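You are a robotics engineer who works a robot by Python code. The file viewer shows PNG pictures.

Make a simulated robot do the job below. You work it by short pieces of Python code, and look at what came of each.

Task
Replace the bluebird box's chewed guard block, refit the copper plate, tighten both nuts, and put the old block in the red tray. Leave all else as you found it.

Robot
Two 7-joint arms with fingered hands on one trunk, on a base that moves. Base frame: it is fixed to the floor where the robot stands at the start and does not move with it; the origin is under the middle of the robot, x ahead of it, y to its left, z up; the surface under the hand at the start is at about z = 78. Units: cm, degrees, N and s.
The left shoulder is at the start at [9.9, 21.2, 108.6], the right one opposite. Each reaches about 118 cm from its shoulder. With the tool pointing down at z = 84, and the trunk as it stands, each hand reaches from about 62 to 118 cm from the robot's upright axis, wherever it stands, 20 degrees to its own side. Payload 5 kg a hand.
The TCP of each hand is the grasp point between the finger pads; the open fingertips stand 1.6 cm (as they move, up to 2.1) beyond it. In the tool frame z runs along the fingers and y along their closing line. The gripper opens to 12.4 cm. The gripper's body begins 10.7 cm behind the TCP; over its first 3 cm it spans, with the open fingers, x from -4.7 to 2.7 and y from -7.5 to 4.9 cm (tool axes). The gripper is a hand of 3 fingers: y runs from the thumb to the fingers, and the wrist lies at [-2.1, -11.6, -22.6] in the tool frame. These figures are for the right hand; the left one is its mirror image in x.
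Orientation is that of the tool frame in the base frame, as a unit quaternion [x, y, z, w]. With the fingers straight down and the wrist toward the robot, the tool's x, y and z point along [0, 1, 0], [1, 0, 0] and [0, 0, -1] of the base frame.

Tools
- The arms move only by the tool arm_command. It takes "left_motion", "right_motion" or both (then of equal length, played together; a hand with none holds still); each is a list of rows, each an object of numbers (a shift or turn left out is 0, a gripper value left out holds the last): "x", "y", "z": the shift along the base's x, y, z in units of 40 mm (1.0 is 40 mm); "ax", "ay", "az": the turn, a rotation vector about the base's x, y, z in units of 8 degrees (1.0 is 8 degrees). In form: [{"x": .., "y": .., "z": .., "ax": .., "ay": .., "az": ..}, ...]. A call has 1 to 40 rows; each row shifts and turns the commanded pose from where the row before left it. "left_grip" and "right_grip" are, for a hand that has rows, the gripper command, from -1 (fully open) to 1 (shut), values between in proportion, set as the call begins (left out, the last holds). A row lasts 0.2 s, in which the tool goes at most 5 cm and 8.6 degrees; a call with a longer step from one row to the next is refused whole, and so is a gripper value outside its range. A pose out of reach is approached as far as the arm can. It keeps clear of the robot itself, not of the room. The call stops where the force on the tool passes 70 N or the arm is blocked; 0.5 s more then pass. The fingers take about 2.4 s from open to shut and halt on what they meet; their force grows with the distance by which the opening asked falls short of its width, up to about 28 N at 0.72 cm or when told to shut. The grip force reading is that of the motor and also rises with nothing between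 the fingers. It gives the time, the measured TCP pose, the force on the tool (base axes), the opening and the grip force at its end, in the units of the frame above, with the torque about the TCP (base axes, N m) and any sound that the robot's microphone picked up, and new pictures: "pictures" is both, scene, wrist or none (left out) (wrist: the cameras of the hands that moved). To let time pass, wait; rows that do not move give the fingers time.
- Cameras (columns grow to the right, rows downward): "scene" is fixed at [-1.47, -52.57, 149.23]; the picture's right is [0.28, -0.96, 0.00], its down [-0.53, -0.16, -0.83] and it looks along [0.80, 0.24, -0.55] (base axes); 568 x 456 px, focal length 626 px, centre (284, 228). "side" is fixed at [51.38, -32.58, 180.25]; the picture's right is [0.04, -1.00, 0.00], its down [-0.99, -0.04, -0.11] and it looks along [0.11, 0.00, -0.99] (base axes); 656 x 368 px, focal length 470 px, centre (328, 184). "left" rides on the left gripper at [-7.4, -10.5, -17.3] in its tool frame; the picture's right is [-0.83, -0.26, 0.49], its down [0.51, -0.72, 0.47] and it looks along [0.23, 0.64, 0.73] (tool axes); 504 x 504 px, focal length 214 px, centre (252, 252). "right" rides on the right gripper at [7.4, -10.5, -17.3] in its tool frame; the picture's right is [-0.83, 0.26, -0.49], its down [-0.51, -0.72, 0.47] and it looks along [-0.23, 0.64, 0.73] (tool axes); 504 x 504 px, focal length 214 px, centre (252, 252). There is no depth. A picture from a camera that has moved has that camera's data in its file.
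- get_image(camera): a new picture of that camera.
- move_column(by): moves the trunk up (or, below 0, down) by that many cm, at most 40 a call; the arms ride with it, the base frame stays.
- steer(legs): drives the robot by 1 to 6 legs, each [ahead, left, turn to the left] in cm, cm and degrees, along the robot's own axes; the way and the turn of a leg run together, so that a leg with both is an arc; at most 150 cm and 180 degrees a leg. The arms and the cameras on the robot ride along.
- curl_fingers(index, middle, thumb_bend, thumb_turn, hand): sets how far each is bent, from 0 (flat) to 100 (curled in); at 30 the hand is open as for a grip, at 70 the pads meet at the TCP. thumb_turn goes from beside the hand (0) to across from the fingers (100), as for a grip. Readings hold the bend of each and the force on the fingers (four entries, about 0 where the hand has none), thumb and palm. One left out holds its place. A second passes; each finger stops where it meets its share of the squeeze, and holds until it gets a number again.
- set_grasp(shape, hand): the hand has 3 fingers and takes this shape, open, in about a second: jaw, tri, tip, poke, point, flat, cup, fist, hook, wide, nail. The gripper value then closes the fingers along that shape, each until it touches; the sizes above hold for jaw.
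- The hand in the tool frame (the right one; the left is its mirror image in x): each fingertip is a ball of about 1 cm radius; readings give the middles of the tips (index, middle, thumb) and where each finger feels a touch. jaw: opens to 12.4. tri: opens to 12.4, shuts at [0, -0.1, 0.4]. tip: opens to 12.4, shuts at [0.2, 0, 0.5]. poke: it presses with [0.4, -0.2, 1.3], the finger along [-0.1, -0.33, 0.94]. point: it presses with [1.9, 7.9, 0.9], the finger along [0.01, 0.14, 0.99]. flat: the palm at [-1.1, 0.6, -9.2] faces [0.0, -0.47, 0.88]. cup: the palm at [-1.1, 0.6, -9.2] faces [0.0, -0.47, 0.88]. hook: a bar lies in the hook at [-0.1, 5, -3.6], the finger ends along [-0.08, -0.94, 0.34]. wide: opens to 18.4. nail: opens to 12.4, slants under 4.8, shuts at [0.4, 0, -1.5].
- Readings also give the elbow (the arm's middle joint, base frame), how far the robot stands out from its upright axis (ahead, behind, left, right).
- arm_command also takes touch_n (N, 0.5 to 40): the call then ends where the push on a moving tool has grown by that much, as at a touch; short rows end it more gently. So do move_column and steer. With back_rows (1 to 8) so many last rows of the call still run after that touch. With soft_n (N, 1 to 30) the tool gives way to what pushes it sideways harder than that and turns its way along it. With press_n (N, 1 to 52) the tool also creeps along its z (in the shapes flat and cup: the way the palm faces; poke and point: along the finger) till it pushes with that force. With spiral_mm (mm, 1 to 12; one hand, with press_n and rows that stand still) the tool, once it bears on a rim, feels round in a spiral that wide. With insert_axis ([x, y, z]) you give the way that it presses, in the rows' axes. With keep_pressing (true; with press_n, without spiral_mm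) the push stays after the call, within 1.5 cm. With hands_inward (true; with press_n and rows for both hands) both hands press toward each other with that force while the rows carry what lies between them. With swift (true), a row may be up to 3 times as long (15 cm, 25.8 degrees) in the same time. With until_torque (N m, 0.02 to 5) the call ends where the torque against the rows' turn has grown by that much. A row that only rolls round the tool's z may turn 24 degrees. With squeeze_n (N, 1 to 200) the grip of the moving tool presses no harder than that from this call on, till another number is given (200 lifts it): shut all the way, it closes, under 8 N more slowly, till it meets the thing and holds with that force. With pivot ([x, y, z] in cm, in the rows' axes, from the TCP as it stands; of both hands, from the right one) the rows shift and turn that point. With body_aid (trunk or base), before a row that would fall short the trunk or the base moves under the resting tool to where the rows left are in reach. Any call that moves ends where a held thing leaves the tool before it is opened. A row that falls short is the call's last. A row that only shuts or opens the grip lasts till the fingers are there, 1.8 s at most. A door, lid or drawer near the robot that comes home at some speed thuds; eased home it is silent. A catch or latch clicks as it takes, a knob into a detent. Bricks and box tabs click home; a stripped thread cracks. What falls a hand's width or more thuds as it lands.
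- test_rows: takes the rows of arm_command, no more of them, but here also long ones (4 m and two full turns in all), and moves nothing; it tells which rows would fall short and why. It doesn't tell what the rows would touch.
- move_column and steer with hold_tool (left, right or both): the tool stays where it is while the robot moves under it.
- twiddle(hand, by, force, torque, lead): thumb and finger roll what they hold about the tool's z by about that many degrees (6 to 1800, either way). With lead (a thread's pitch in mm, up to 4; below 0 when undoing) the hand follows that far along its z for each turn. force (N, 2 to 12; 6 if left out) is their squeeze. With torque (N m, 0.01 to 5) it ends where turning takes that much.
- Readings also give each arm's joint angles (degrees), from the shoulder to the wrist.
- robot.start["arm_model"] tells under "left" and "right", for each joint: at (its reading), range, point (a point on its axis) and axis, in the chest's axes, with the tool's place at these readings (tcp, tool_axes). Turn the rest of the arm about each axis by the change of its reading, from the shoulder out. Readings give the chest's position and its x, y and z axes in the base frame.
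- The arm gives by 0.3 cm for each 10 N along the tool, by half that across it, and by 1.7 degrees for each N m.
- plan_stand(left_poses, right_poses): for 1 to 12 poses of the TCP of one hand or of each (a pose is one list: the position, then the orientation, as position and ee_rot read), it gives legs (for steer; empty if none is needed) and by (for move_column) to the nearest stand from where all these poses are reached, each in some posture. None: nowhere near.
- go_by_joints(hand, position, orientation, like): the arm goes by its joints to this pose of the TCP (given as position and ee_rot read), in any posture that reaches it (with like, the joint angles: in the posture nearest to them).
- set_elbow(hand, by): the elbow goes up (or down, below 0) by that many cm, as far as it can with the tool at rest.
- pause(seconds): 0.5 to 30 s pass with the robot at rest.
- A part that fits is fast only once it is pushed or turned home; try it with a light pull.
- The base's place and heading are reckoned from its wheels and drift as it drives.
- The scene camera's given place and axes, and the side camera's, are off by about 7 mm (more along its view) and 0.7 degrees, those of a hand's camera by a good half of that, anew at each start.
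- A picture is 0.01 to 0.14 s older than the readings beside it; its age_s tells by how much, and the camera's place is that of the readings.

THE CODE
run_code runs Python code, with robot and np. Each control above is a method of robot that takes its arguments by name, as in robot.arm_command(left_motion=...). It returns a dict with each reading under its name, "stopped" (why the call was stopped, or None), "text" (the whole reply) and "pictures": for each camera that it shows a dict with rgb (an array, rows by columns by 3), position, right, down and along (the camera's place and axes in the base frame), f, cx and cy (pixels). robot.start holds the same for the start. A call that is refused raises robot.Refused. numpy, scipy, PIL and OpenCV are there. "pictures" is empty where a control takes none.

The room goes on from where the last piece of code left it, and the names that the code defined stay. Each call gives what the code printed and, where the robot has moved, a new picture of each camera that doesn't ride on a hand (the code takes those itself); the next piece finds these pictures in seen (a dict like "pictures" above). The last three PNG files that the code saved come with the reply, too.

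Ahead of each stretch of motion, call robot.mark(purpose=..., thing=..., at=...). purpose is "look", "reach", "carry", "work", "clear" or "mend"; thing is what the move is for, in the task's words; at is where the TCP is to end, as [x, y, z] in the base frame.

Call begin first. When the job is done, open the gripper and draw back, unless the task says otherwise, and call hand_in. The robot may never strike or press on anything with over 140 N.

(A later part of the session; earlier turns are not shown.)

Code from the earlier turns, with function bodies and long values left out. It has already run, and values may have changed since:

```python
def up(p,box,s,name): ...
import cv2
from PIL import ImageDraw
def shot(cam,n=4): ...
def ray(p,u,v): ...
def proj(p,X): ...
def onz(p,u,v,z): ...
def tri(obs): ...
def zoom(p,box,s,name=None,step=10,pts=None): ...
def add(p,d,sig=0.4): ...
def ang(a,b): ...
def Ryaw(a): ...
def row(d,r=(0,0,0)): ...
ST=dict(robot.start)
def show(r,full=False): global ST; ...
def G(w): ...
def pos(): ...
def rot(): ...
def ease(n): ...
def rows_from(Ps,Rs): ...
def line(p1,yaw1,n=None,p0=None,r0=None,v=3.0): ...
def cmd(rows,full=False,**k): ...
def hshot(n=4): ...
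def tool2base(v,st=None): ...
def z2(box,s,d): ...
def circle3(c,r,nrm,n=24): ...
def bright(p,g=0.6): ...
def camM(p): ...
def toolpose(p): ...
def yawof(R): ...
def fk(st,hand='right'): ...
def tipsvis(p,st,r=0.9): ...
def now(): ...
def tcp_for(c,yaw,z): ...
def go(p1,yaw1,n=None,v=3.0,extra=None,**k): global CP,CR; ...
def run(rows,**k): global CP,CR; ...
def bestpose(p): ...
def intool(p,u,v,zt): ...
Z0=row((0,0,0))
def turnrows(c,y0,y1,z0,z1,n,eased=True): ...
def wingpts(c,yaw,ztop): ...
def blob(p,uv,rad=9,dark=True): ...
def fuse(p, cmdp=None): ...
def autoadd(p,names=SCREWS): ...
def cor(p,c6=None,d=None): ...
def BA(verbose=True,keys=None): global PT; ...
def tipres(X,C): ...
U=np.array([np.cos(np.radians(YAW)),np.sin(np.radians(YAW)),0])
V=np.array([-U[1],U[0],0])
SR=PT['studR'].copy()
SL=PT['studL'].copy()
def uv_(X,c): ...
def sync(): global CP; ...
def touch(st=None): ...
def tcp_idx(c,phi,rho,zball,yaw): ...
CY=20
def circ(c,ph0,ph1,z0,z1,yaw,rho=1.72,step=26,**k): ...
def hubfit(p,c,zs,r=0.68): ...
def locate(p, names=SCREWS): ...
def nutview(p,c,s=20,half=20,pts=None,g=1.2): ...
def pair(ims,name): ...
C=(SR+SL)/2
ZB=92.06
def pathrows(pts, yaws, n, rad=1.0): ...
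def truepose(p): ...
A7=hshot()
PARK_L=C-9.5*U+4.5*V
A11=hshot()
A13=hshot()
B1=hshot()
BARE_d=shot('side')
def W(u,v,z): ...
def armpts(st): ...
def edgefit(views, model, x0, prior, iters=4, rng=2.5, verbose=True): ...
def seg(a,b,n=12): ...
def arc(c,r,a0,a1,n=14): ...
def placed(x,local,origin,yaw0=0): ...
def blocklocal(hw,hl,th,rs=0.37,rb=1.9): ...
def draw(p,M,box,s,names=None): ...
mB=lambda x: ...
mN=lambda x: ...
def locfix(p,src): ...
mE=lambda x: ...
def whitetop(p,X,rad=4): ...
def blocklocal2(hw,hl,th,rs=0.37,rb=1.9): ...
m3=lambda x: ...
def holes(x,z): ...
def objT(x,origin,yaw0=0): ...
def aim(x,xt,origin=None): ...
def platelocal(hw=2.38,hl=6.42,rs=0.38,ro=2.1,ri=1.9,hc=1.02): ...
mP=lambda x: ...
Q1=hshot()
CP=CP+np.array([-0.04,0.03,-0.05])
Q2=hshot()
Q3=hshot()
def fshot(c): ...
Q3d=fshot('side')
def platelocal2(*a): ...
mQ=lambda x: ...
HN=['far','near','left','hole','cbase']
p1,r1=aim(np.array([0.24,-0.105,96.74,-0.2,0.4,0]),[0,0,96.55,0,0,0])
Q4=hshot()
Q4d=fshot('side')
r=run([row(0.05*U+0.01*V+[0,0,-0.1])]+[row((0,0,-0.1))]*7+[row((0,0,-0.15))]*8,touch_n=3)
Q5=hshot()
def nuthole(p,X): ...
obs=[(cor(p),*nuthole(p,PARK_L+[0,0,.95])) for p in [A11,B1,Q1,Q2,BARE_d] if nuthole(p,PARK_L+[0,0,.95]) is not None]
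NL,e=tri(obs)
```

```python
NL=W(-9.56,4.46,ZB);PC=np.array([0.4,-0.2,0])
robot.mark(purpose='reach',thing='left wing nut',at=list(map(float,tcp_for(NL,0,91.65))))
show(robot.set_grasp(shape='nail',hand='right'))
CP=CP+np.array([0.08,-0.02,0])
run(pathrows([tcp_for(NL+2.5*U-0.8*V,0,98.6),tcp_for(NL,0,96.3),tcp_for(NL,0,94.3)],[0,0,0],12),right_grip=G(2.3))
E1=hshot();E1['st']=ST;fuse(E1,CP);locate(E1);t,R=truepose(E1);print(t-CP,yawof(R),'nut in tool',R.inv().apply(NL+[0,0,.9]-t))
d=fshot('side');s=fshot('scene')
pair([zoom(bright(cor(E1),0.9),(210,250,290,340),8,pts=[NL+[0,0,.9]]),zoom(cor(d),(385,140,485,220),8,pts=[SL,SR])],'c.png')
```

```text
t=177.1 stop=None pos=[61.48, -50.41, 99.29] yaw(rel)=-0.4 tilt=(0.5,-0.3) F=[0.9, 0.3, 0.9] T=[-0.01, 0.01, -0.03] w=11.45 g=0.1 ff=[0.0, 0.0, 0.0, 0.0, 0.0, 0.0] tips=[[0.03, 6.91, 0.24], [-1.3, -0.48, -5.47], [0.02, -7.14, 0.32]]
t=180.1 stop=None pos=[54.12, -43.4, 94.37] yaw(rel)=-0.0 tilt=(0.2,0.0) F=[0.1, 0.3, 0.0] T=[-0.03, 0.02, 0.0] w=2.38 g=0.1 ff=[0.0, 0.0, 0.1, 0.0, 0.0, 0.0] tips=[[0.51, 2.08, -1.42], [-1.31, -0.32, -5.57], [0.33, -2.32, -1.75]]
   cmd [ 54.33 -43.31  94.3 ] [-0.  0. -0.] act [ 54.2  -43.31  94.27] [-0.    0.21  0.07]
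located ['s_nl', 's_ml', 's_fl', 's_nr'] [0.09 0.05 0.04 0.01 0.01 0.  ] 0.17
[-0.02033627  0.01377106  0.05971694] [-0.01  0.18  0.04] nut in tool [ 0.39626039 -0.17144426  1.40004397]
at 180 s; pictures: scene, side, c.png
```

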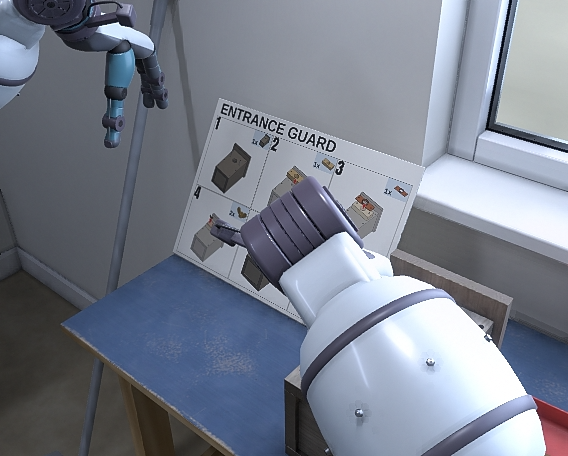

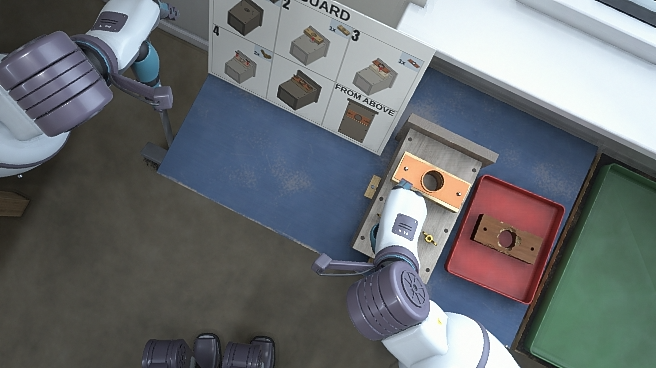

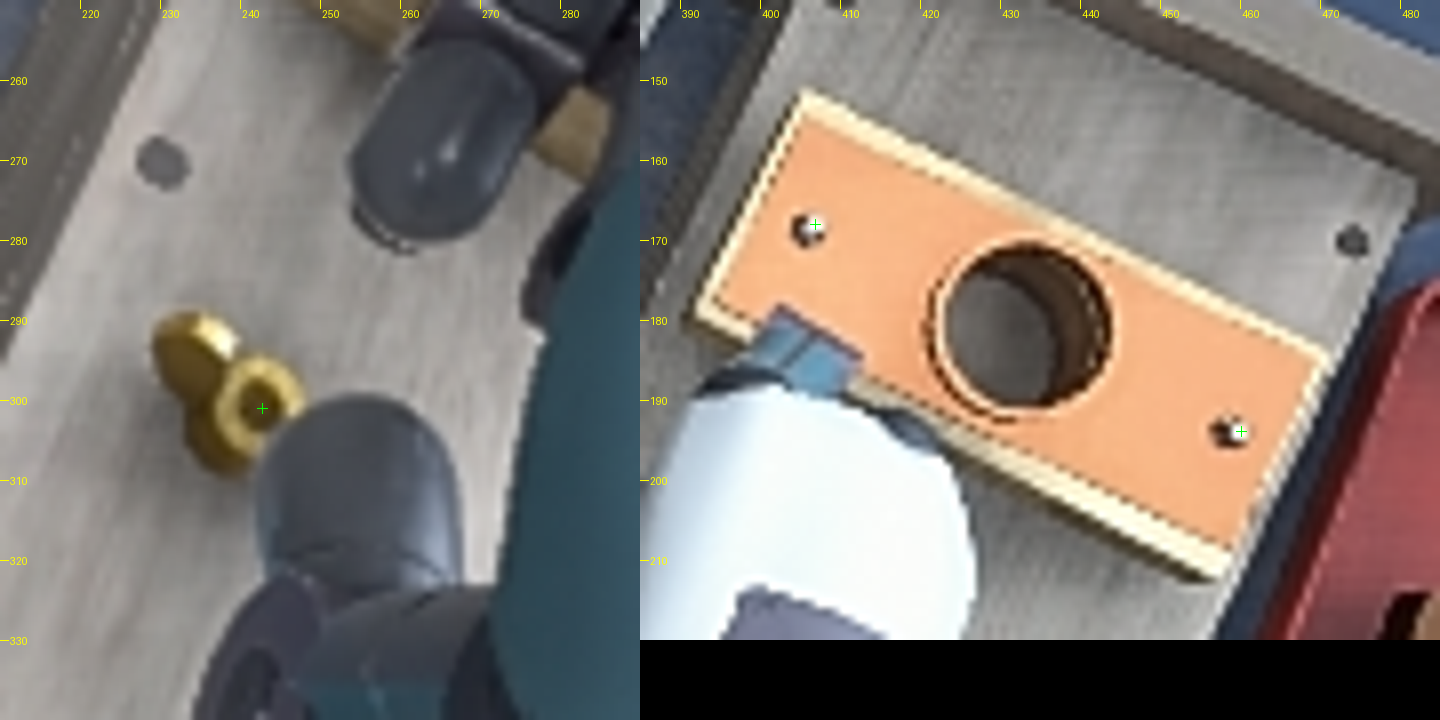

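```python
go(tcp_for(NL,0,91.75),0,n=4)
r=cmd([Z0]*3,press_n=3)
r=cmd([Z0]*4,press_n=3,right_grip=1,squeeze_n=5)
sync();print(CP)
E2=hshot();E2['st']=ST;fuse(E2);locate(E2);print(truepose(E2)[0])
robot.mark(purpose='carry',thing='left wing nut',at=list(map(float,tcp_for(SL,35,95.2))))
run([row((0,0,0.8))]*3)
E3=hshot();E3['st']=ST;fuse(E3);locate(E3);print(truepose(E3)[0])
pair([zoom(bright(cor(h),0.8),(225,260,290,325),10) for h in [E2,E3]],'c.png')
```

```text
t=181.3 stop=None pos=[54.23, -43.36, 91.86] yaw(rel)=-0.0 tilt=(0.2,0.0) F=[0.5, 0.6, 0.6] T=[0.03, 0.02, 0.0] w=2.38 g=0.0 ff=[0.0, 0.1, 0.0, 0.0, 0.0, 0.0] tips=[[0.51, 2.08, -1.42], [-1.31, -0.32, -5.57], [0.33, -2.32, -1.75]]
   cmd [ 54.33 -43.31  91.75] [-0.  0. -0.] act [ 54.41 -43.32  91.83] [0.1  0.2  0.05]
t=182.1 stop=None pos=[54.25, -43.39, 91.56] yaw(rel)=-0.0 tilt=(0.0,-0.0) F=[0.1, -0.5, 1.8] T=[0.0, 0.0, -0.03] w=2.37 g=0.1 ff=[1.7, 0.0, 0.0, 0.0, 0.0, 0.0] tips=[[0.51, 2.08, -1.42], [-1.31, -0.32, -5.57], [0.33, -2.32, -1.75]]
    left_mean force: [0.07, 0.1, -0.07]
    right_mean force: [0.05, -0.02, 0.44]
    right_touch: [[1.03, 1.47, -0.54], -, -]
t=184.1 stop=None pos=[54.23, -43.22, 91.28] yaw(rel)=-0.0 tilt=(0.2,0.0) F=[0.4, -0.7, 2.1] T=[0.0, -0.03, -0.03] w=0.95 g=5.0 ff=[4.6, 0.0, 0.0, 0.0, 3.2, 0.0] tips=[[0.62, 1.23, -1.51], [-1.26, -0.42, -6.83], [0.34, -1.6, -1.72]]
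    left_mean force: [-0.26, 0.08, 0.11]
    right_mean force: [0.18, -0.36, 1.94]
    right_touch: [[0.64, 0.74, -1.2], -, [0.63, -0.83, -1.52]]
[ 54.32916747 -43.31010383  91.3105804 ]
located ['s_nl', 's_ml', 's_fl', 's_nr'] [ 0.08  0.05  0.05 -0.    0.02  0.  ] 0.13
[ 54.33421373 -43.28846331  91.43077665]
t=185.1 stop=None pos=[54.18, -43.42, 93.75] yaw(rel)=-0.0 tilt=(0.2,0.0) F=[1.3, -0.8, -0.6] T=[0.01, -0.01, 0.01] w=0.88 g=5.0 ff=[3.1, 0.0, 0.0, 0.1, 3.0, 0.0] tips=[[0.62, 1.23, -1.51], [-1.26, -0.42, -6.83], [0.34, -1.6, -1.72]]
    right_touch: [[0.41, 0.5, -1.38], -, [0.51, -0.82, -1.42]]
   cmd [ 54.33 -43.31  93.71] [-0.  0. -0.] act [ 54.27 -43.31  93.69] [-0.02  0.27  0.12]
located ['s_nl', 's_ml', 's_fl', 's_nr'] [ 0.06  0.1   0.02  0.02 -0.01 -0.  ] 0.08
[ 54.29549578 -43.25842678  93.73486806]
at 185 s; pictures: scene, side, c.png
```

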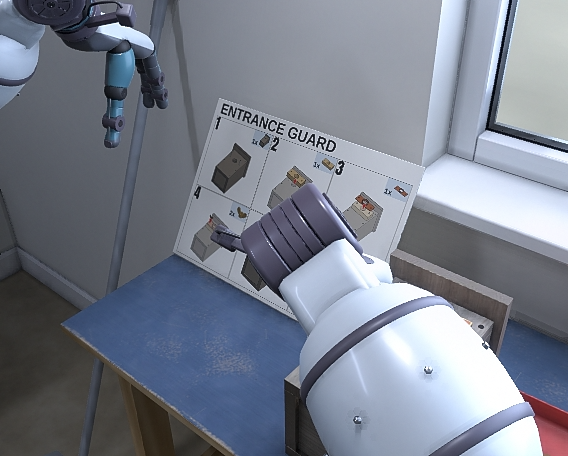

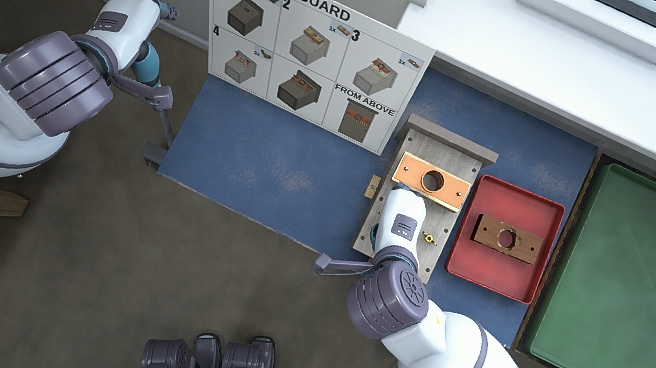

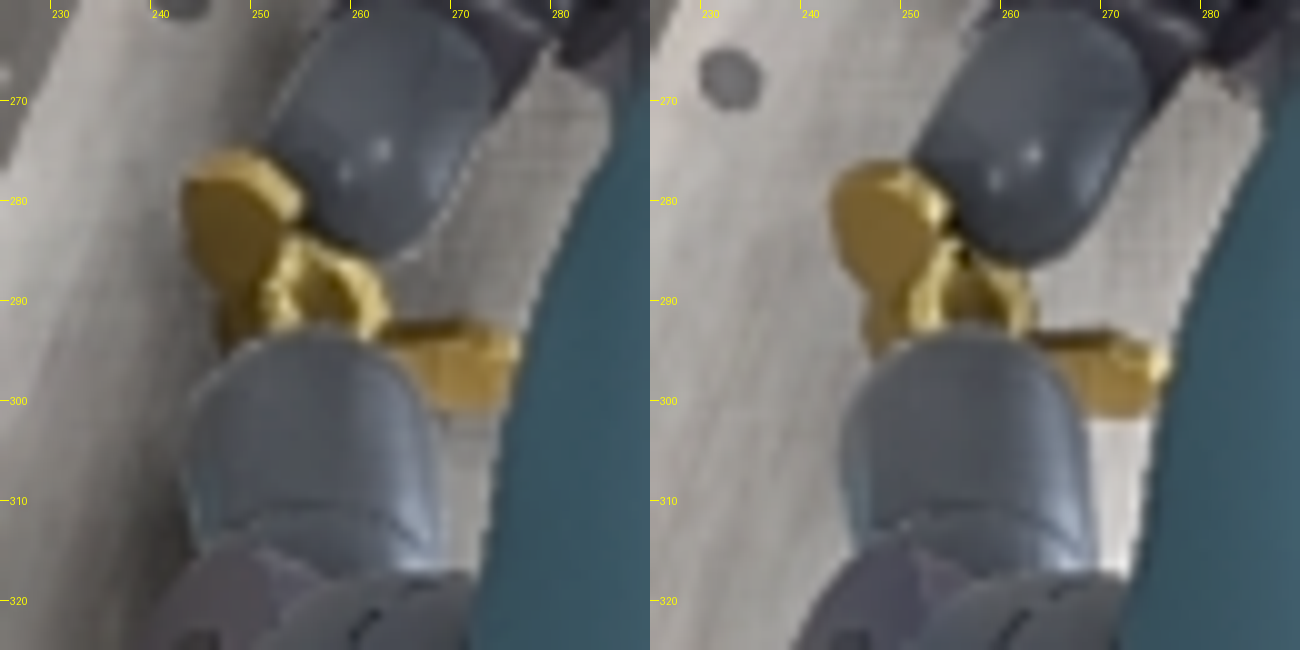

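```python
from scipy.optimize import minimize
from scipy.spatial import ConvexHull
def nutparts(sh):
    R,Hh,rc,zc,a,b,th,t=sh
    an=np.linspace(0,2*np.pi,24,endpoint=False)
    hub=np.r_[np.c_[R*np.cos(an),R*np.sin(an),0*an],np.c_[R*np.cos(an),R*np.sin(an),0*an+Hh]]
    ex=np.sign(np.cos(an))*np.abs(np.cos(an))**.8*a;ey=np.sign(np.sin(an))*np.abs(np.sin(an))**.8*b
    r=rc+ex*np.cos(th)-ey*np.sin(th);z=zc+ex*np.sin(th)+ey*np.cos(th)
    return [hub]+[np.r_[np.c_[0*r+t/2,s*r,z],np.c_[0*r-t/2,s*r,z]] for s in(1,-1)]
def nutT(x,origin): return objT(x,origin)
SS=6
def render(q,box,parts,t,R):
    im=np.zeros(((box[3]-box[1])*SS,(box[2]-box[0])*SS),np.uint8)
    for P in parts:
        uv=(proj(q,R.apply(P)+t)-box[:2])*SS-0.5
        h=cv2.convexHull(uv.astype(np.float32)); cv2.fillConvexPoly(im,np.round(h*16).astype(np.int32),255,cv2.LINE_AA,4)
    return cv2.GaussianBlur(cv2.resize(im.astype(np.float32)/255,None,fx=1/SS,fy=1/SS,interpolation=cv2.INTER_AREA),(0,0),0.6)
def yellow(p,box):
    c=p['rgb'][box[1]:box[3],box[0]:box[2]].astype(float)
    y=(c[...,1]-c[...,2])/(c.mean(2)+25); return np.clip((y-0.03)/0.33,0,1)
def boxat(p,X,h=22): u,v=proj(cor(p),X).round().astype(int);return np.array([u-h,v-h,u+h,v+h])
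views=[(p,boxat(p,NL+[0,0,1],20)) for p in [A11,Q1,Q2,B1]]
def f(x):
    t,R=nutT(np.r_[x[0],x[1],0,x[2],0,0],NL);parts=nutparts(x[3:])
    return np.concatenate([(render(cor(p),b,parts,t,R)-yellow(p,b)).ravel() for p,b in views])
x0=np.r_[0,0,0,.69,.9,1.12,1.3,.85,.42,1.0,.3]
def lsq(f,x0,steps,it=12,prior=None):
    x=np.array(x0,float);steps=np.array(steps,float)
    for k in range(it):
        r=f(x);J=np.array([(f(x+d)-f(x-d))/2 for d in np.diag(steps)]).T
        A=J.T@J+0.02*np.eye(len(x));b=-J.T@r
        if prior is not None: w=(0.15*steps/prior)**2;A+=np.diag(w);b-=w*(x-x0)/steps
        x=x+steps*np.clip(np.linalg.solve(A,b),-3,3)
    return x,np.sqrt(np.mean(f(x)**2))
xs,e=lsq(f,x0,[.03,.03,2,.02,.03,.03,.03,.03,.03,.04,.03]);print(xs.round(2),e)
SH=xs[3:]
def overlay(p,b,t,R,s=12):
    im=zoom(bright(cor(p),.8),tuple(int(k) for k in b),s,step=100);d=ImageDraw.Draw(im)
    for P in nutparts(SH):
        uv=(proj(cor(p),R.apply(P)+t)-b[:2])*s;h=ConvexHull(uv);d.polygon([tuple(k) for k in uv[h.vertices]],outline=(0,255,0))
    uv=(proj(cor(p),R.apply(arc([0,0,SH[1]],.33,0,360,20))+t)-b[:2])*s;d.line([tuple(k) for k in uv],fill=(255,0,0))
    return im
t,R=nutT(np.r_[xs[0],xs[1],0,xs[2],0,0],NL)
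pair([overlay(p,b,t,R,11) for p,b in views[:3]],'a.png')
def fitnut(p,x0,origin,prior=(.3,.3,.25,20,15,15),mask=None,h=22):
    t,R=nutT(np.array(x0,float),origin);b=boxat(p,t+[0,0,1],h);Y=yellow(p,b);parts=nutparts(SH)
    Wt=np.ones_like(Y)
    if mask is not None: Wt=mask(p,b)
    f=lambda x:((render(cor(p),b,parts,*nutT(x,origin))-Y)*Wt).ravel()
    x,e=lsq(f,x0,[.03,.03,.03,2,2,2],prior=np.array(prior));return x,e,b
def thumbmask(p,b):
    c=p['rgb'][b[1]:b[3],b[0]:b[2]].astype(float); yy,xx=np.mgrid[b[1]:b[3],b[0]:b[2]]+.5
    pp,RR=toolpose(p);th=p['st']['right_fingertips'][2];u,v=proj(cor(p,d=np.zeros(6)),pp+RR.apply(th))
    m=(np.hypot(xx-u,yy-v)<13.5)|((yy>v)&(np.abs(xx-u)<14))|(xx>276.5-(yy-294)*0.17)
    return (~m).astype(float)
ims=[]
for p,z in [(E2,0),(E3,2.3)]:
    x,e,b=fitnut(p,[0,0,z,0,0,0],NL,mask=thumbmask);t,R=nutT(x,NL);tp,Rp=truepose(p)
    print(x.round(2),e,'base in tool',Rp.inv().apply(t-tp).round(2),'axis',Rp.inv().apply(R.apply([0,0,1])).round(3));ims.append(overlay(p,b,t,R,15))
pair(ims,'c.png')
```

```text
[ 0.12 -0.03 -0.1   0.7   0.34  1.1   0.87  0.79  0.39  0.95  0.28] 0.14750124889314922
[-0.32  0.47  1.06 -4.57  2.27 -3.39] 0.09304759025929452 base in tool [ 0.85 -0.52 -1.69] axis [-0.035 -0.064 -0.997]
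[-0.31  0.4   3.18 -5.28  2.55 -5.15] 0.0871649621197978 base in tool [ 0.76 -0.47 -1.5 ] axis [-0.036 -0.097 -0.995]
at 185 s; pictures: a.png, c.png
```

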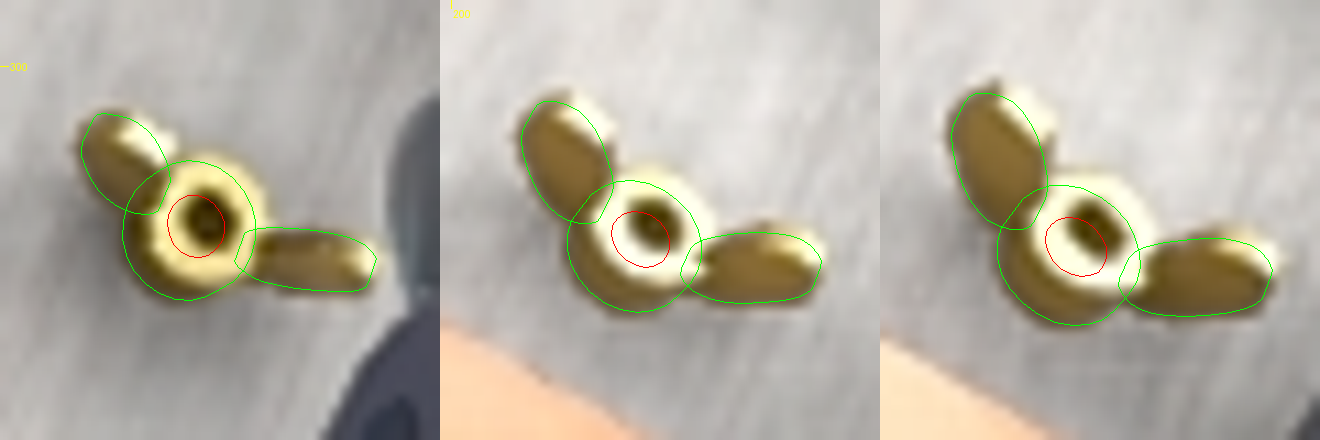

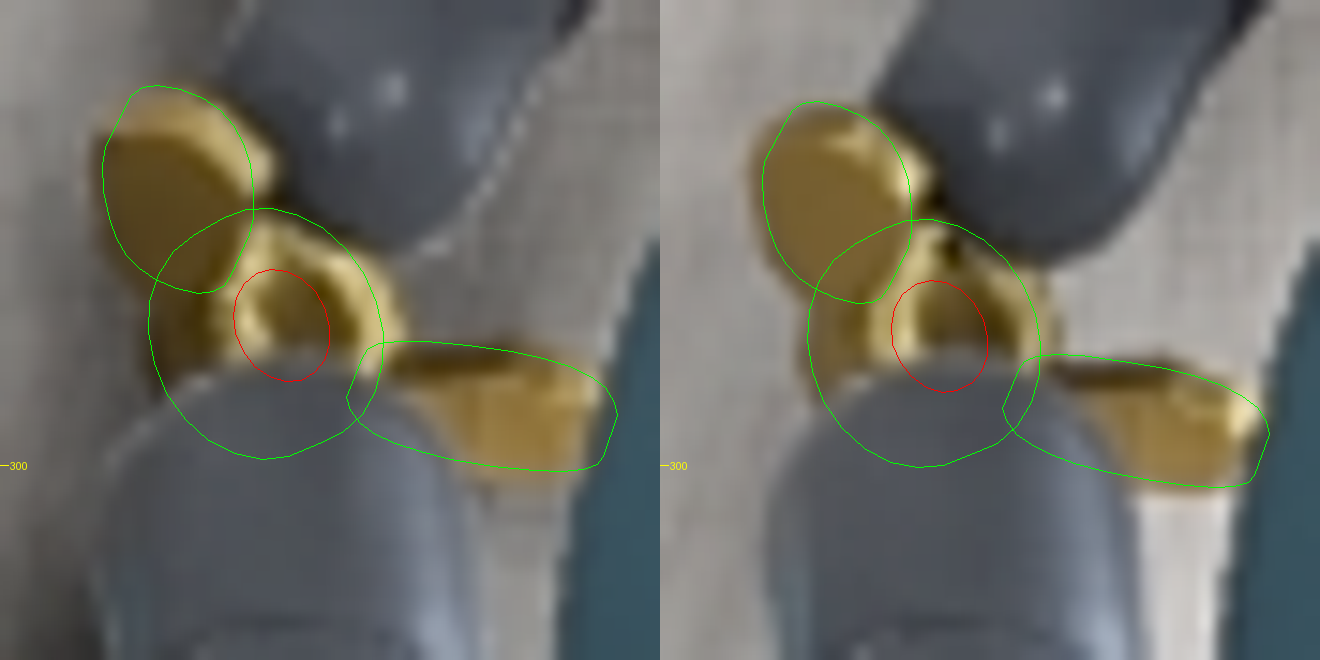

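```python
def yellow(p,box):
    c=p['rgb'][box[1]:box[3],box[0]:box[2]].astype(float)
    y=(c[...,1]-c[...,2])/(c.mean(2)+25); a=np.clip((y-0.03)/0.26,0,1)
    hi=np.clip((c[...,1]-c[...,2]-4)/22,0,1)*np.clip((c[...,1]-200)/35,0,1)
    return np.maximum(a,np.maximum(hi,np.clip((c[...,1]-238)/12,0,1)))
def f(x):
    t,R=nutT(np.r_[x[0],x[1],0,x[2],0,0],NL);parts=nutparts(x[3:])
    return np.concatenate([(render(cor(p),b,parts,t,R)-yellow(p,b)).ravel() for p,b in views])
xs,e=lsq(f,np.r_[0,0,0,.69,.9,1.12,1.3,.85,.42,1.0,.3],[.03,.03,2,.02,.03,.03,.03,.03,.03,.04,.03]);print(xs.round(2),e)
SH=xs[3:]
t,R=nutT(np.r_[xs[0],xs[1],0,xs[2],0,0],NL)
pair([overlay(p,b,t,R,11) for p,b in views[:3]],'a.png')
ims=[]
for p,z,pz in [(E2,0,.02),(E3,2.27,.04)]:
    x,e,b=fitnut(p,[0,0,z,0,0,0],NL,prior=(.3,.3,pz/5,20,15,15),mask=thumbmask);t,R=nutT(x,NL);tp,Rp=truepose(p)
    print(x.round(2),e,'base in tool',Rp.inv().apply(t-tp).round(2),'axis',Rp.inv().apply(R.apply([0,0,1])).round(3));ims.append(overlay(p,b,t,R,15))
pair(ims,'c.png')
```

```text
[ 0.1  -0.02 -0.98  0.7   0.74  1.12  0.99  0.88  0.46  1.14  0.23] 0.14666752092853114
[ 0.17  0.03  0.   -8.69 -0.96  2.28] 0.07115855341690137 base in tool [ 0.41 -0.03 -0.63] axis [ 0.01   0.04  -0.999]
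[ 0.09  0.06  2.27 -8.18  1.28 -0.57] 0.07160910968067882 base in tool [ 0.43 -0.06 -0.6 ] axis [-0.021 -0.017 -1.   ]
at 185 s; pictures: a.png, c.png
```

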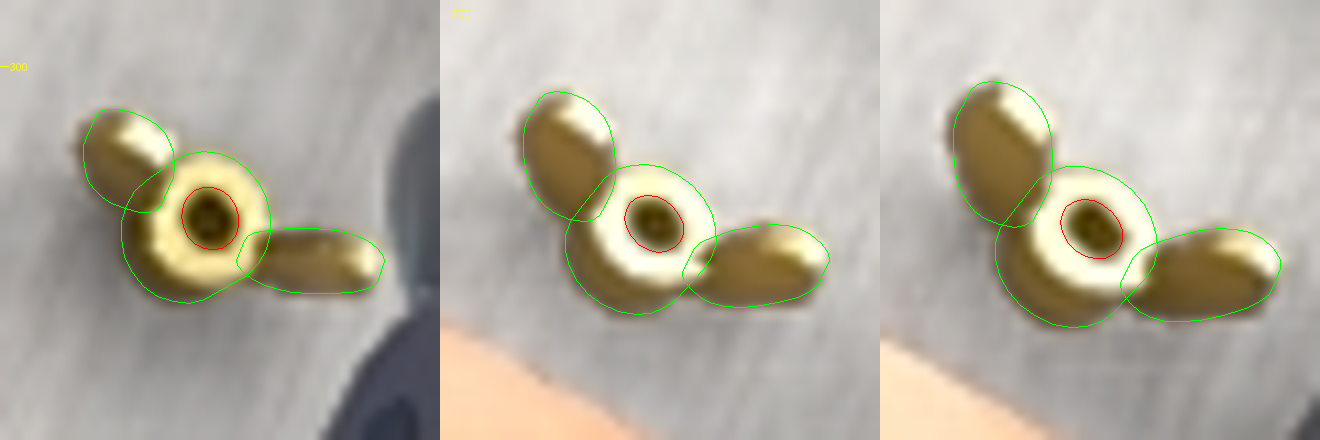

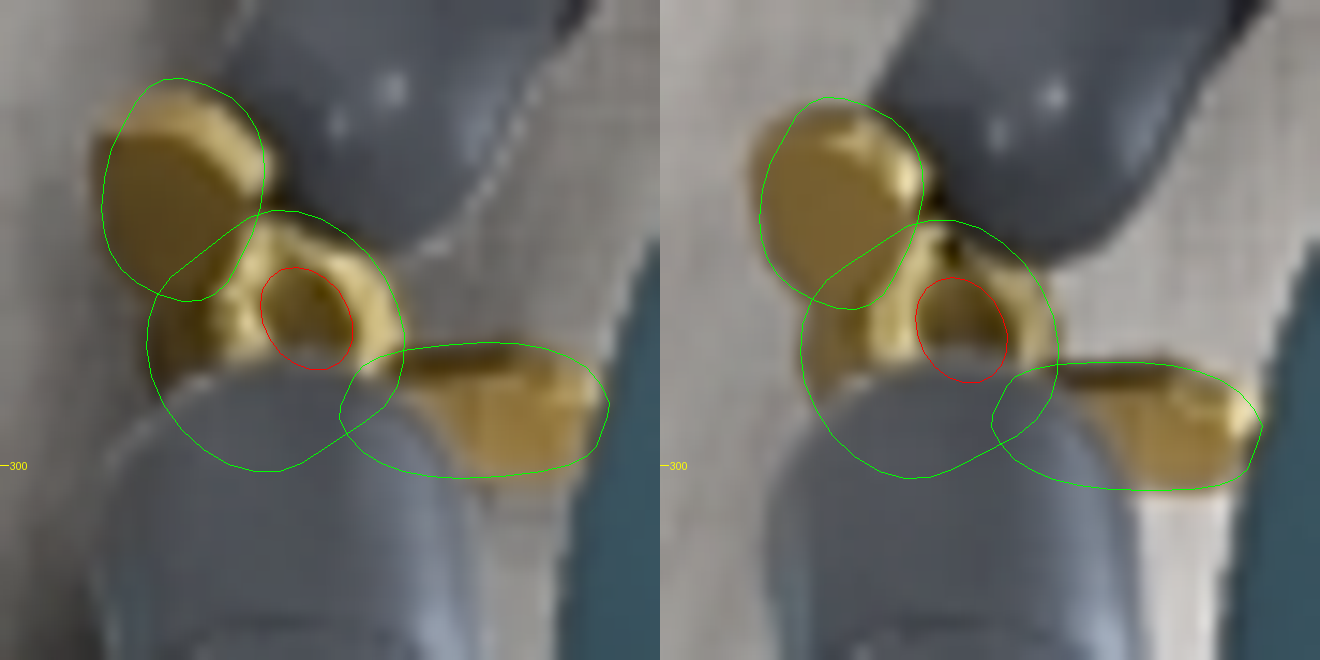

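```python
hc=proj(cor(E3),R.apply([0,0,SH[1]])+t);print(hc)
def intool2(p,uv,zt):
    tp,Rp=truepose(p);o,d=ray(cor(p),*uv);o=Rp.inv().apply(o-tp);d=Rp.inv().apply(d);return o+d*(zt-o[2])/d[2]
print(intool2(E3,hc,-1.47),intool2(A7,(259.0,291.0),-1.62),truepose(A7)[1].inv().apply(SL-truepose(A7)[0]))
PC=np.array([0.45,-0.14,0])
a=uv_(CP,C)
run(pathrows([W(a[0]+0.2,a[1],96.0),W(a[0]+3,a[1]+.2,97.8),tcp_for(SL-1.5*U,40,97.6),tcp_for(SL,45,96.2)],[2,14,40,45],13))
E4=hshot();E4['st']=ST;fuse(E4,CP);locate(E4);t4,R4=truepose(E4);print(t4-CP,yawof(R4),'stud in tool',R4.inv().apply(SL-t4))
pair([zoom(bright(cor(h),0.8),(225,260,290,325),10,pts=pp_) for h,pp_ in [(E3,[hc]),(E4,[hc,SL,SL-[0,0,.95]])]],'c.png')
```

```text
[257.12189173 291.01726605]
[ 0.46757509 -0.15287641 -1.47      ] [ 0.35777487 -0.14888801 -1.62      ] [ 0.36054146 -0.20480304 -1.18751501]
t=188.0 stop=None pos=[63.57, -46.48, 96.21] yaw(rel)=44.9 tilt=(0.2,-0.0) F=[0.2, -0.7, 0.2] T=[0.02, -0.03, -0.01] w=0.88 g=5.0 ff=[3.2, 0.0, 0.1, 0.0, 3.0, 0.0] tips=[[0.62, 1.23, -1.51], [-1.26, -0.42, -6.83], [0.34, -1.6, -1.72]]
    right_touch: [[0.33, 0.47, -1.36], -, [0.5, -0.86, -1.42]]
   cmd [ 63.67 -46.34  96.2 ] [45.  0. -0.] act [ 63.7  -46.42  96.27] [44.89  0.14 -0.09]
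located ['s_nl', 's_ml', 's_mr', 's_fr'] [ 0.08  0.03 -0.02 -0.    0.03  0.04] 0.16
[ 0.05455758 -0.0447704   0.01162395] [44.87  0.13 -0.06] stud in tool [ 0.51127282 -0.17521245  0.13525815]
at 188 s; pictures: scene, side, c.png
```

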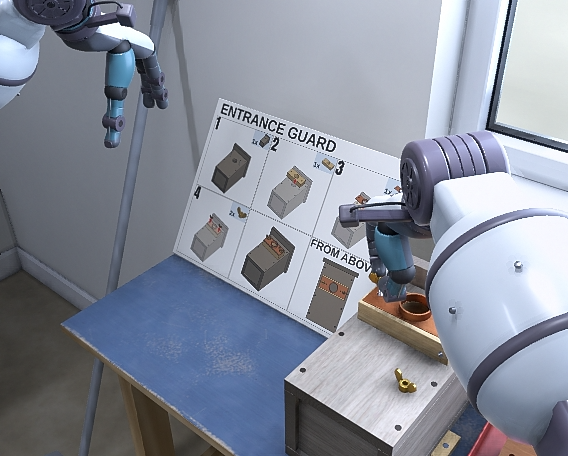

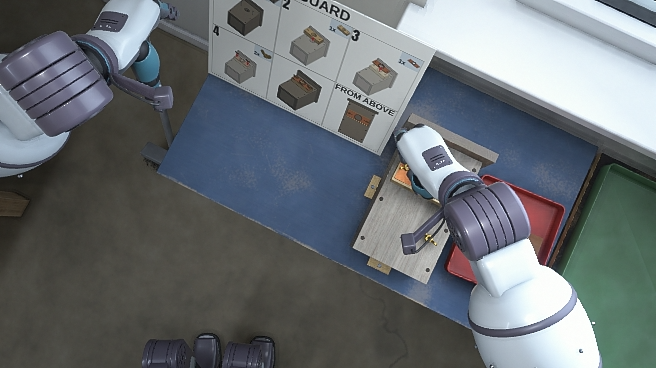

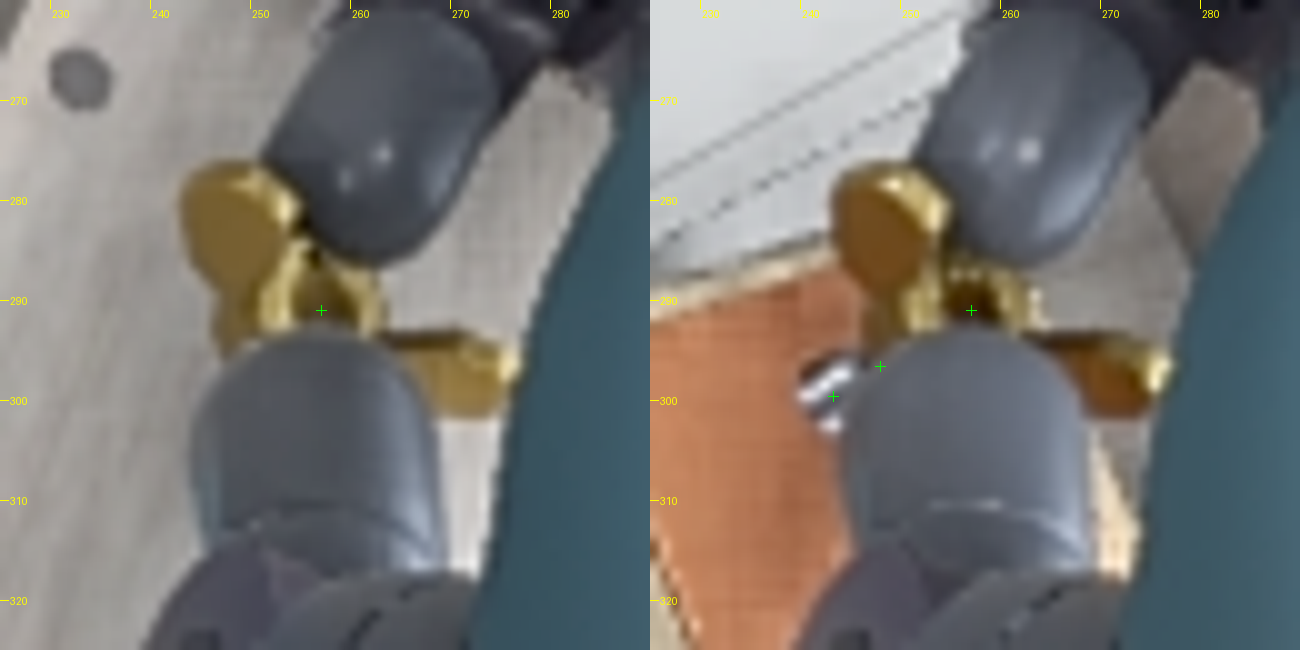

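```python
dl=R4.apply([0.045,0.0,0])
r=run([row(dl+[0,0,-0.25]),row((0,0,-0.2))]+[row((0,0,-0.08))]*14,touch_n=2)
if r['stopped']: sync()
E5=hshot();E5['st']=ST;fuse(E5);locate(E5);t5,R5=truepose(E5);print(t5,CP,'stud in tool',R5.inv().apply(SL-t5))
pair([zoom(bright(cor(h),0.8),(225,260,290,325),10,pts=pp_) for h,pp_ in [(E4,[hc]),(E5,[hc,SL,SL+[0,0,.42]])]],'c.png')
```

```text
t=191.3 stop=stopped in row 14 (right hand): the force on the tool changed by as much as was asked; the commanded pose now lies on the row's line, as far along as the tool got pos=[63.53, -46.38, 94.96] yaw(rel)=44.8 tilt=(0.2,-0.0) F=[1.1, -0.4, 0.0] T=[-0.04, 0.01, 0.03] w=0.89 g=4.6 ff=[3.5, 0.1, 0.0, 0.0, 3.7, 0.1] tips=[[0.62, 1.23, -1.51], [-1.26, -0.42, -6.83], [0.34, -1.6, -1.72]]
    right_touch: [[0.44, 0.49, -1.42], -, [0.44, -0.76, -1.39]]
   cmd [ 63.66 -46.3   94.63] [45.  0. -0.] act [ 63.59 -46.23  95.07] [44.83  0.09 -0.  ]
located ['s_nl', 's_ml', 's_fl', 's_mr', 's_fr'] [ 0.06  0.01  0.03 -0.01  0.04 -0.01] 1.37
[ 63.62644755 -46.30631809  95.05483585] [ 63.65645377 -46.30247954  95.01524052] stud in tool [ 0.39708111 -0.11388818 -1.02169813]
at 191 s; pictures: scene, side, c.png
```

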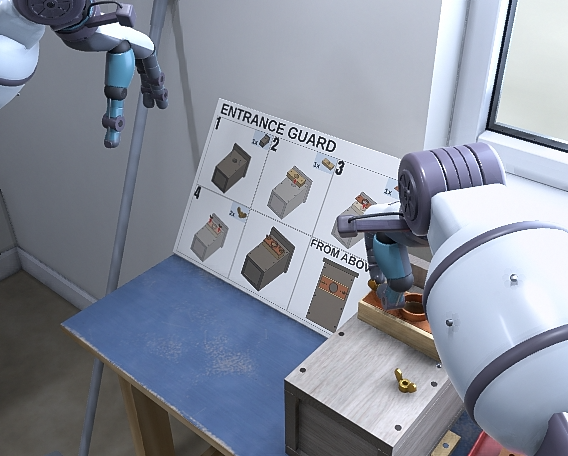

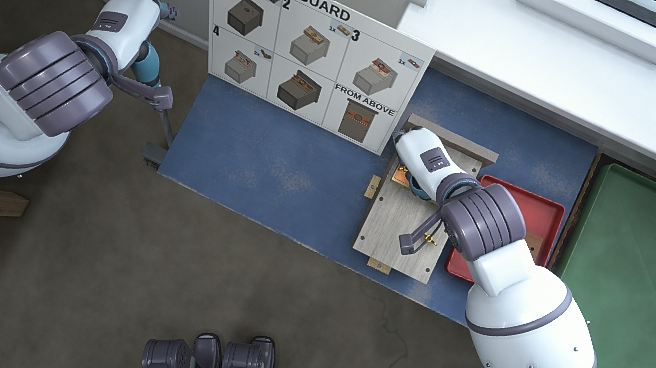

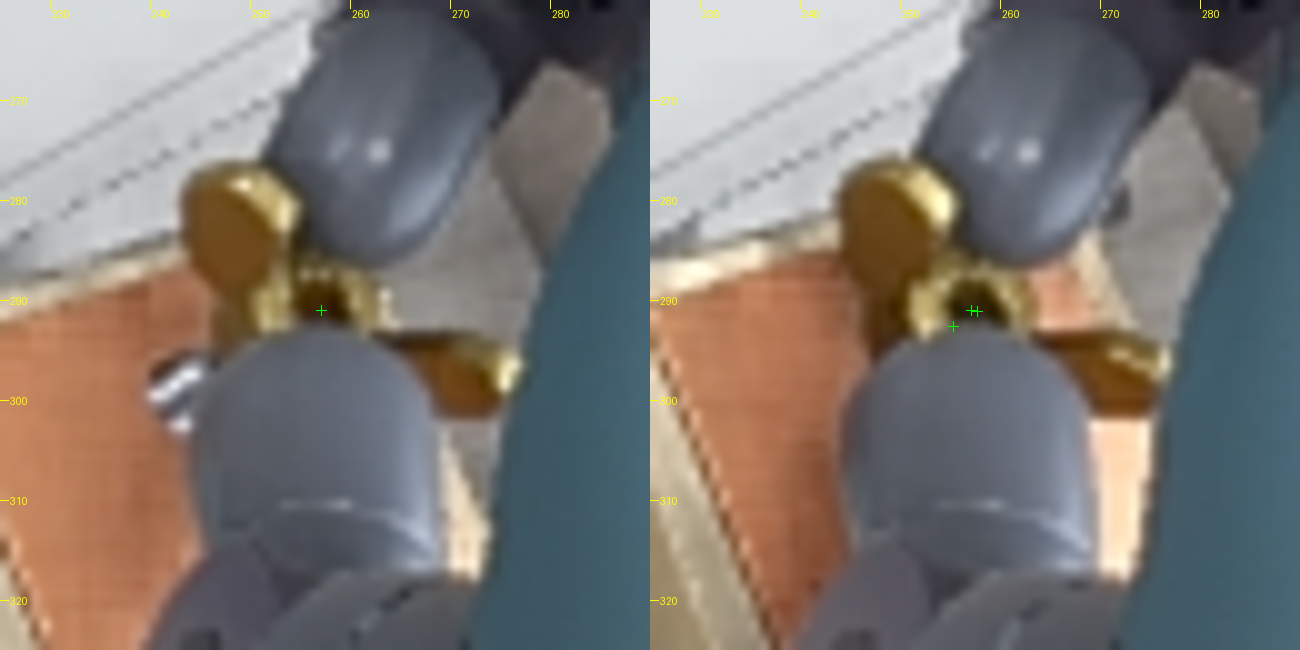

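```python
PC=np.array([0.44,-0.14,0])
robot.mark(purpose='work',thing='left wing nut',at=list(map(float,tcp_for(SL,-45,94.9))))
rows=turnrows(SL,45,-45,CP[2],CP[2]-0.02,14)
print(max(8*np.linalg.norm([q['ax'],q['ay'],q['az']]) for q in rows))
r=run(rows+[Z0,Z0],press_n=2.5,until_torque=0.3)
sync()
E6=hshot();E6['st']=ST;fuse(E6);locate(E6);t6,R6=truepose(E6);print(t6,CP,'stud in tool',R6.inv().apply(SL-t6))
pair([zoom(bright(cor(h),0.8),(225,260,290,325),10,pts=pp_) for h,pp_ in [(E5,[hc]),(E6,[SL,SL+[0,0,.42]])]],'c.png')
```

```text
8.758737318222199
t=194.6 stop=None pos=[62.83, -46.18, 94.93] yaw(rel)=-44.9 tilt=(-0.0,0.4) F=[-1.7, 0.7, 1.4] T=[0.01, -0.02, 0.02] w=0.89 g=5.0 ff=[3.9, 0.0, 0.1, 0.0, 4.9, 0.0] tips=[[0.61, 1.2, -1.44], [-1.3, -0.36, -6.9], [0.16, -1.67, -1.67]]
    left_mean force: [-0.4, 0.02, 0.49]
    right_mean force: [-1.36, -0.25, 1.84]
    right_touch: [[0.38, 0.55, -1.49], -, [0.36, -0.93, -1.43]]
   cmd [ 63.02 -46.27  95.  ] [-45.   0.  -0.] act [ 62.95 -46.27  95.05] [-44.88  -0.08   0.37]
located ['s_nl', 's_ml', 's_fl', 's_nr'] [ 0.09 -0.02 -0.02  0.01  0.03 -0.  ] 0.26
[ 62.97519698 -46.2484981   94.97792587] [ 63.01959119 -46.26852789  94.9457704 ] stud in tool [ 0.47752638 -0.11004341 -1.09672924]
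at 195 s; pictures: scene, side, c.png
```

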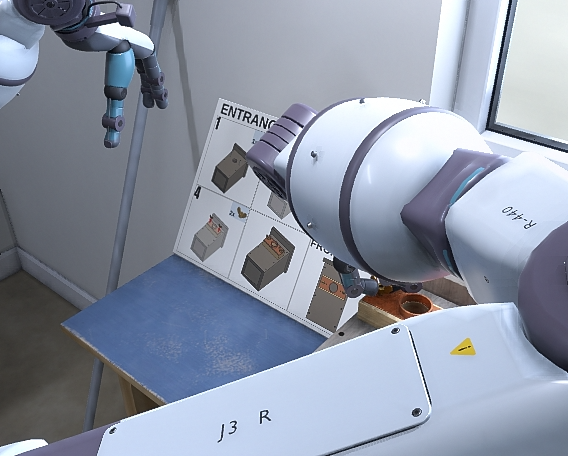

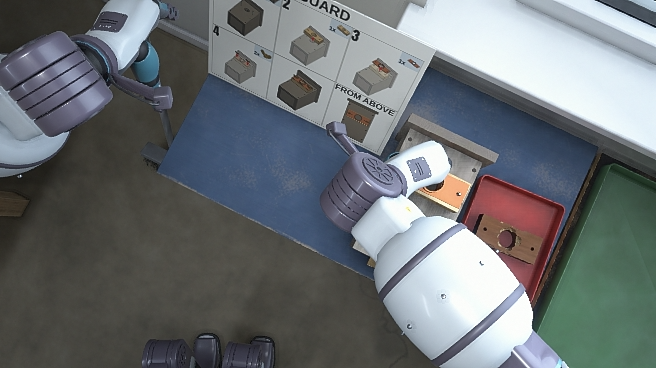

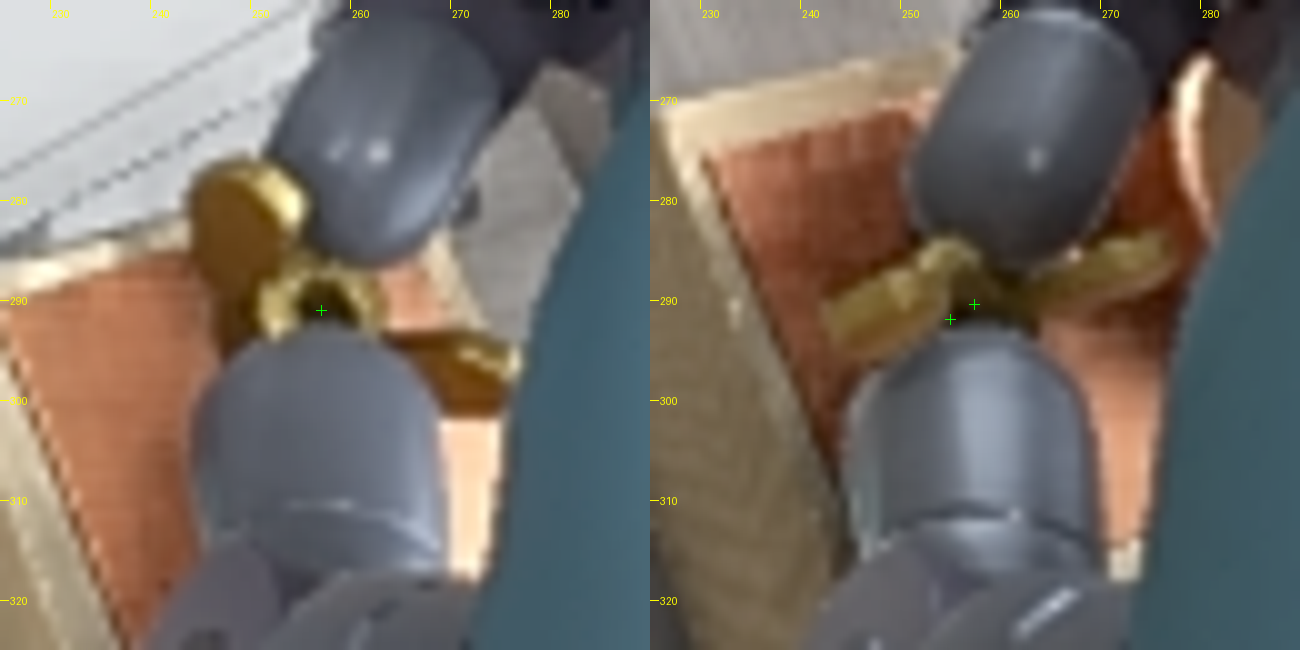

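```python
robot.mark(purpose='reach',thing='left wing nut',at=list(map(float,tcp_idx(SL,-10,1.8,96.95,CY))))
run([Z0,Z0]+[row((0,0,d)) for d in [0.5,1.2,1.6,1.3]],right_grip=G(2.2))
E7=hshot();E7['st']=ST;fuse(E7,CP);locate(E7)
IDX=np.array([0.0,4.7,0.52])
tg=tcp_idx(SL,-10,1.85,96.95,CY)
run(pathrows([tg+[0,0,2.3]],[CY],11),right_grip=G(7.5))
E8=hshot();E8['st']=ST;fuse(E8,CP);locate(E8);print(truepose(E8)[0]-CP)
pair([nutview(h,SL,17,pts=[SL+[0,0,k*0.5] for k in [-2,-1,1,2]],g=.9) for h in [E7,E8]],'c.png')
```

```text
t=197.1 stop=None pos=[62.87, -46.32, 99.45] yaw(rel)=-44.9 tilt=(0.1,0.3) F=[0.4, 0.1, -0.5] T=[0.02, -0.02, 0.0] w=2.35 g=0.1 ff=[0.0, 0.1, 0.0, 0.0, 0.0, 0.1] tips=[[0.55, 2.07, -1.46], [-1.29, -0.39, -5.71], [0.29, -2.2, -1.7]]
   cmd [ 63.02 -46.27  99.55] [-45.   0.  -0.] act [ 62.93 -46.28  99.5 ] [-44.84   0.08   0.28]
located ['s_nl', 's_ml', 's_fl', 's_nr'] [ 0.07  0.02  0.04 -0.    0.01  0.01] 0.13
t=199.7 stop=None pos=[60.01, -46.79, 99.64] yaw(rel)=20.2 tilt=(-0.2,-0.0) F=[0.3, -0.5, -0.5] T=[0.01, 0.02, 0.0] w=7.18 g=0.1 ff=[0.0, 0.0, 0.0, 0.0, 0.0, 0.0] tips=[[-0.08, 4.79, 0.53], [-1.29, -0.39, -5.71], [-0.05, -4.75, 0.34]]
   cmd [ 60.23 -46.71  99.77] [20.  0. -0.] act [ 60.2  -46.64  99.82] [20.12 -0.12  0.01]
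located ['s_nl', 's_ml', 's_fl', 's_mr'] [ 0.02 -0.04  0.05 -0.02  0.05  0.04] 0.15
[-0.06347851 -0.05748163  0.02582594]
at 200 s; pictures: scene, side, c.png
```

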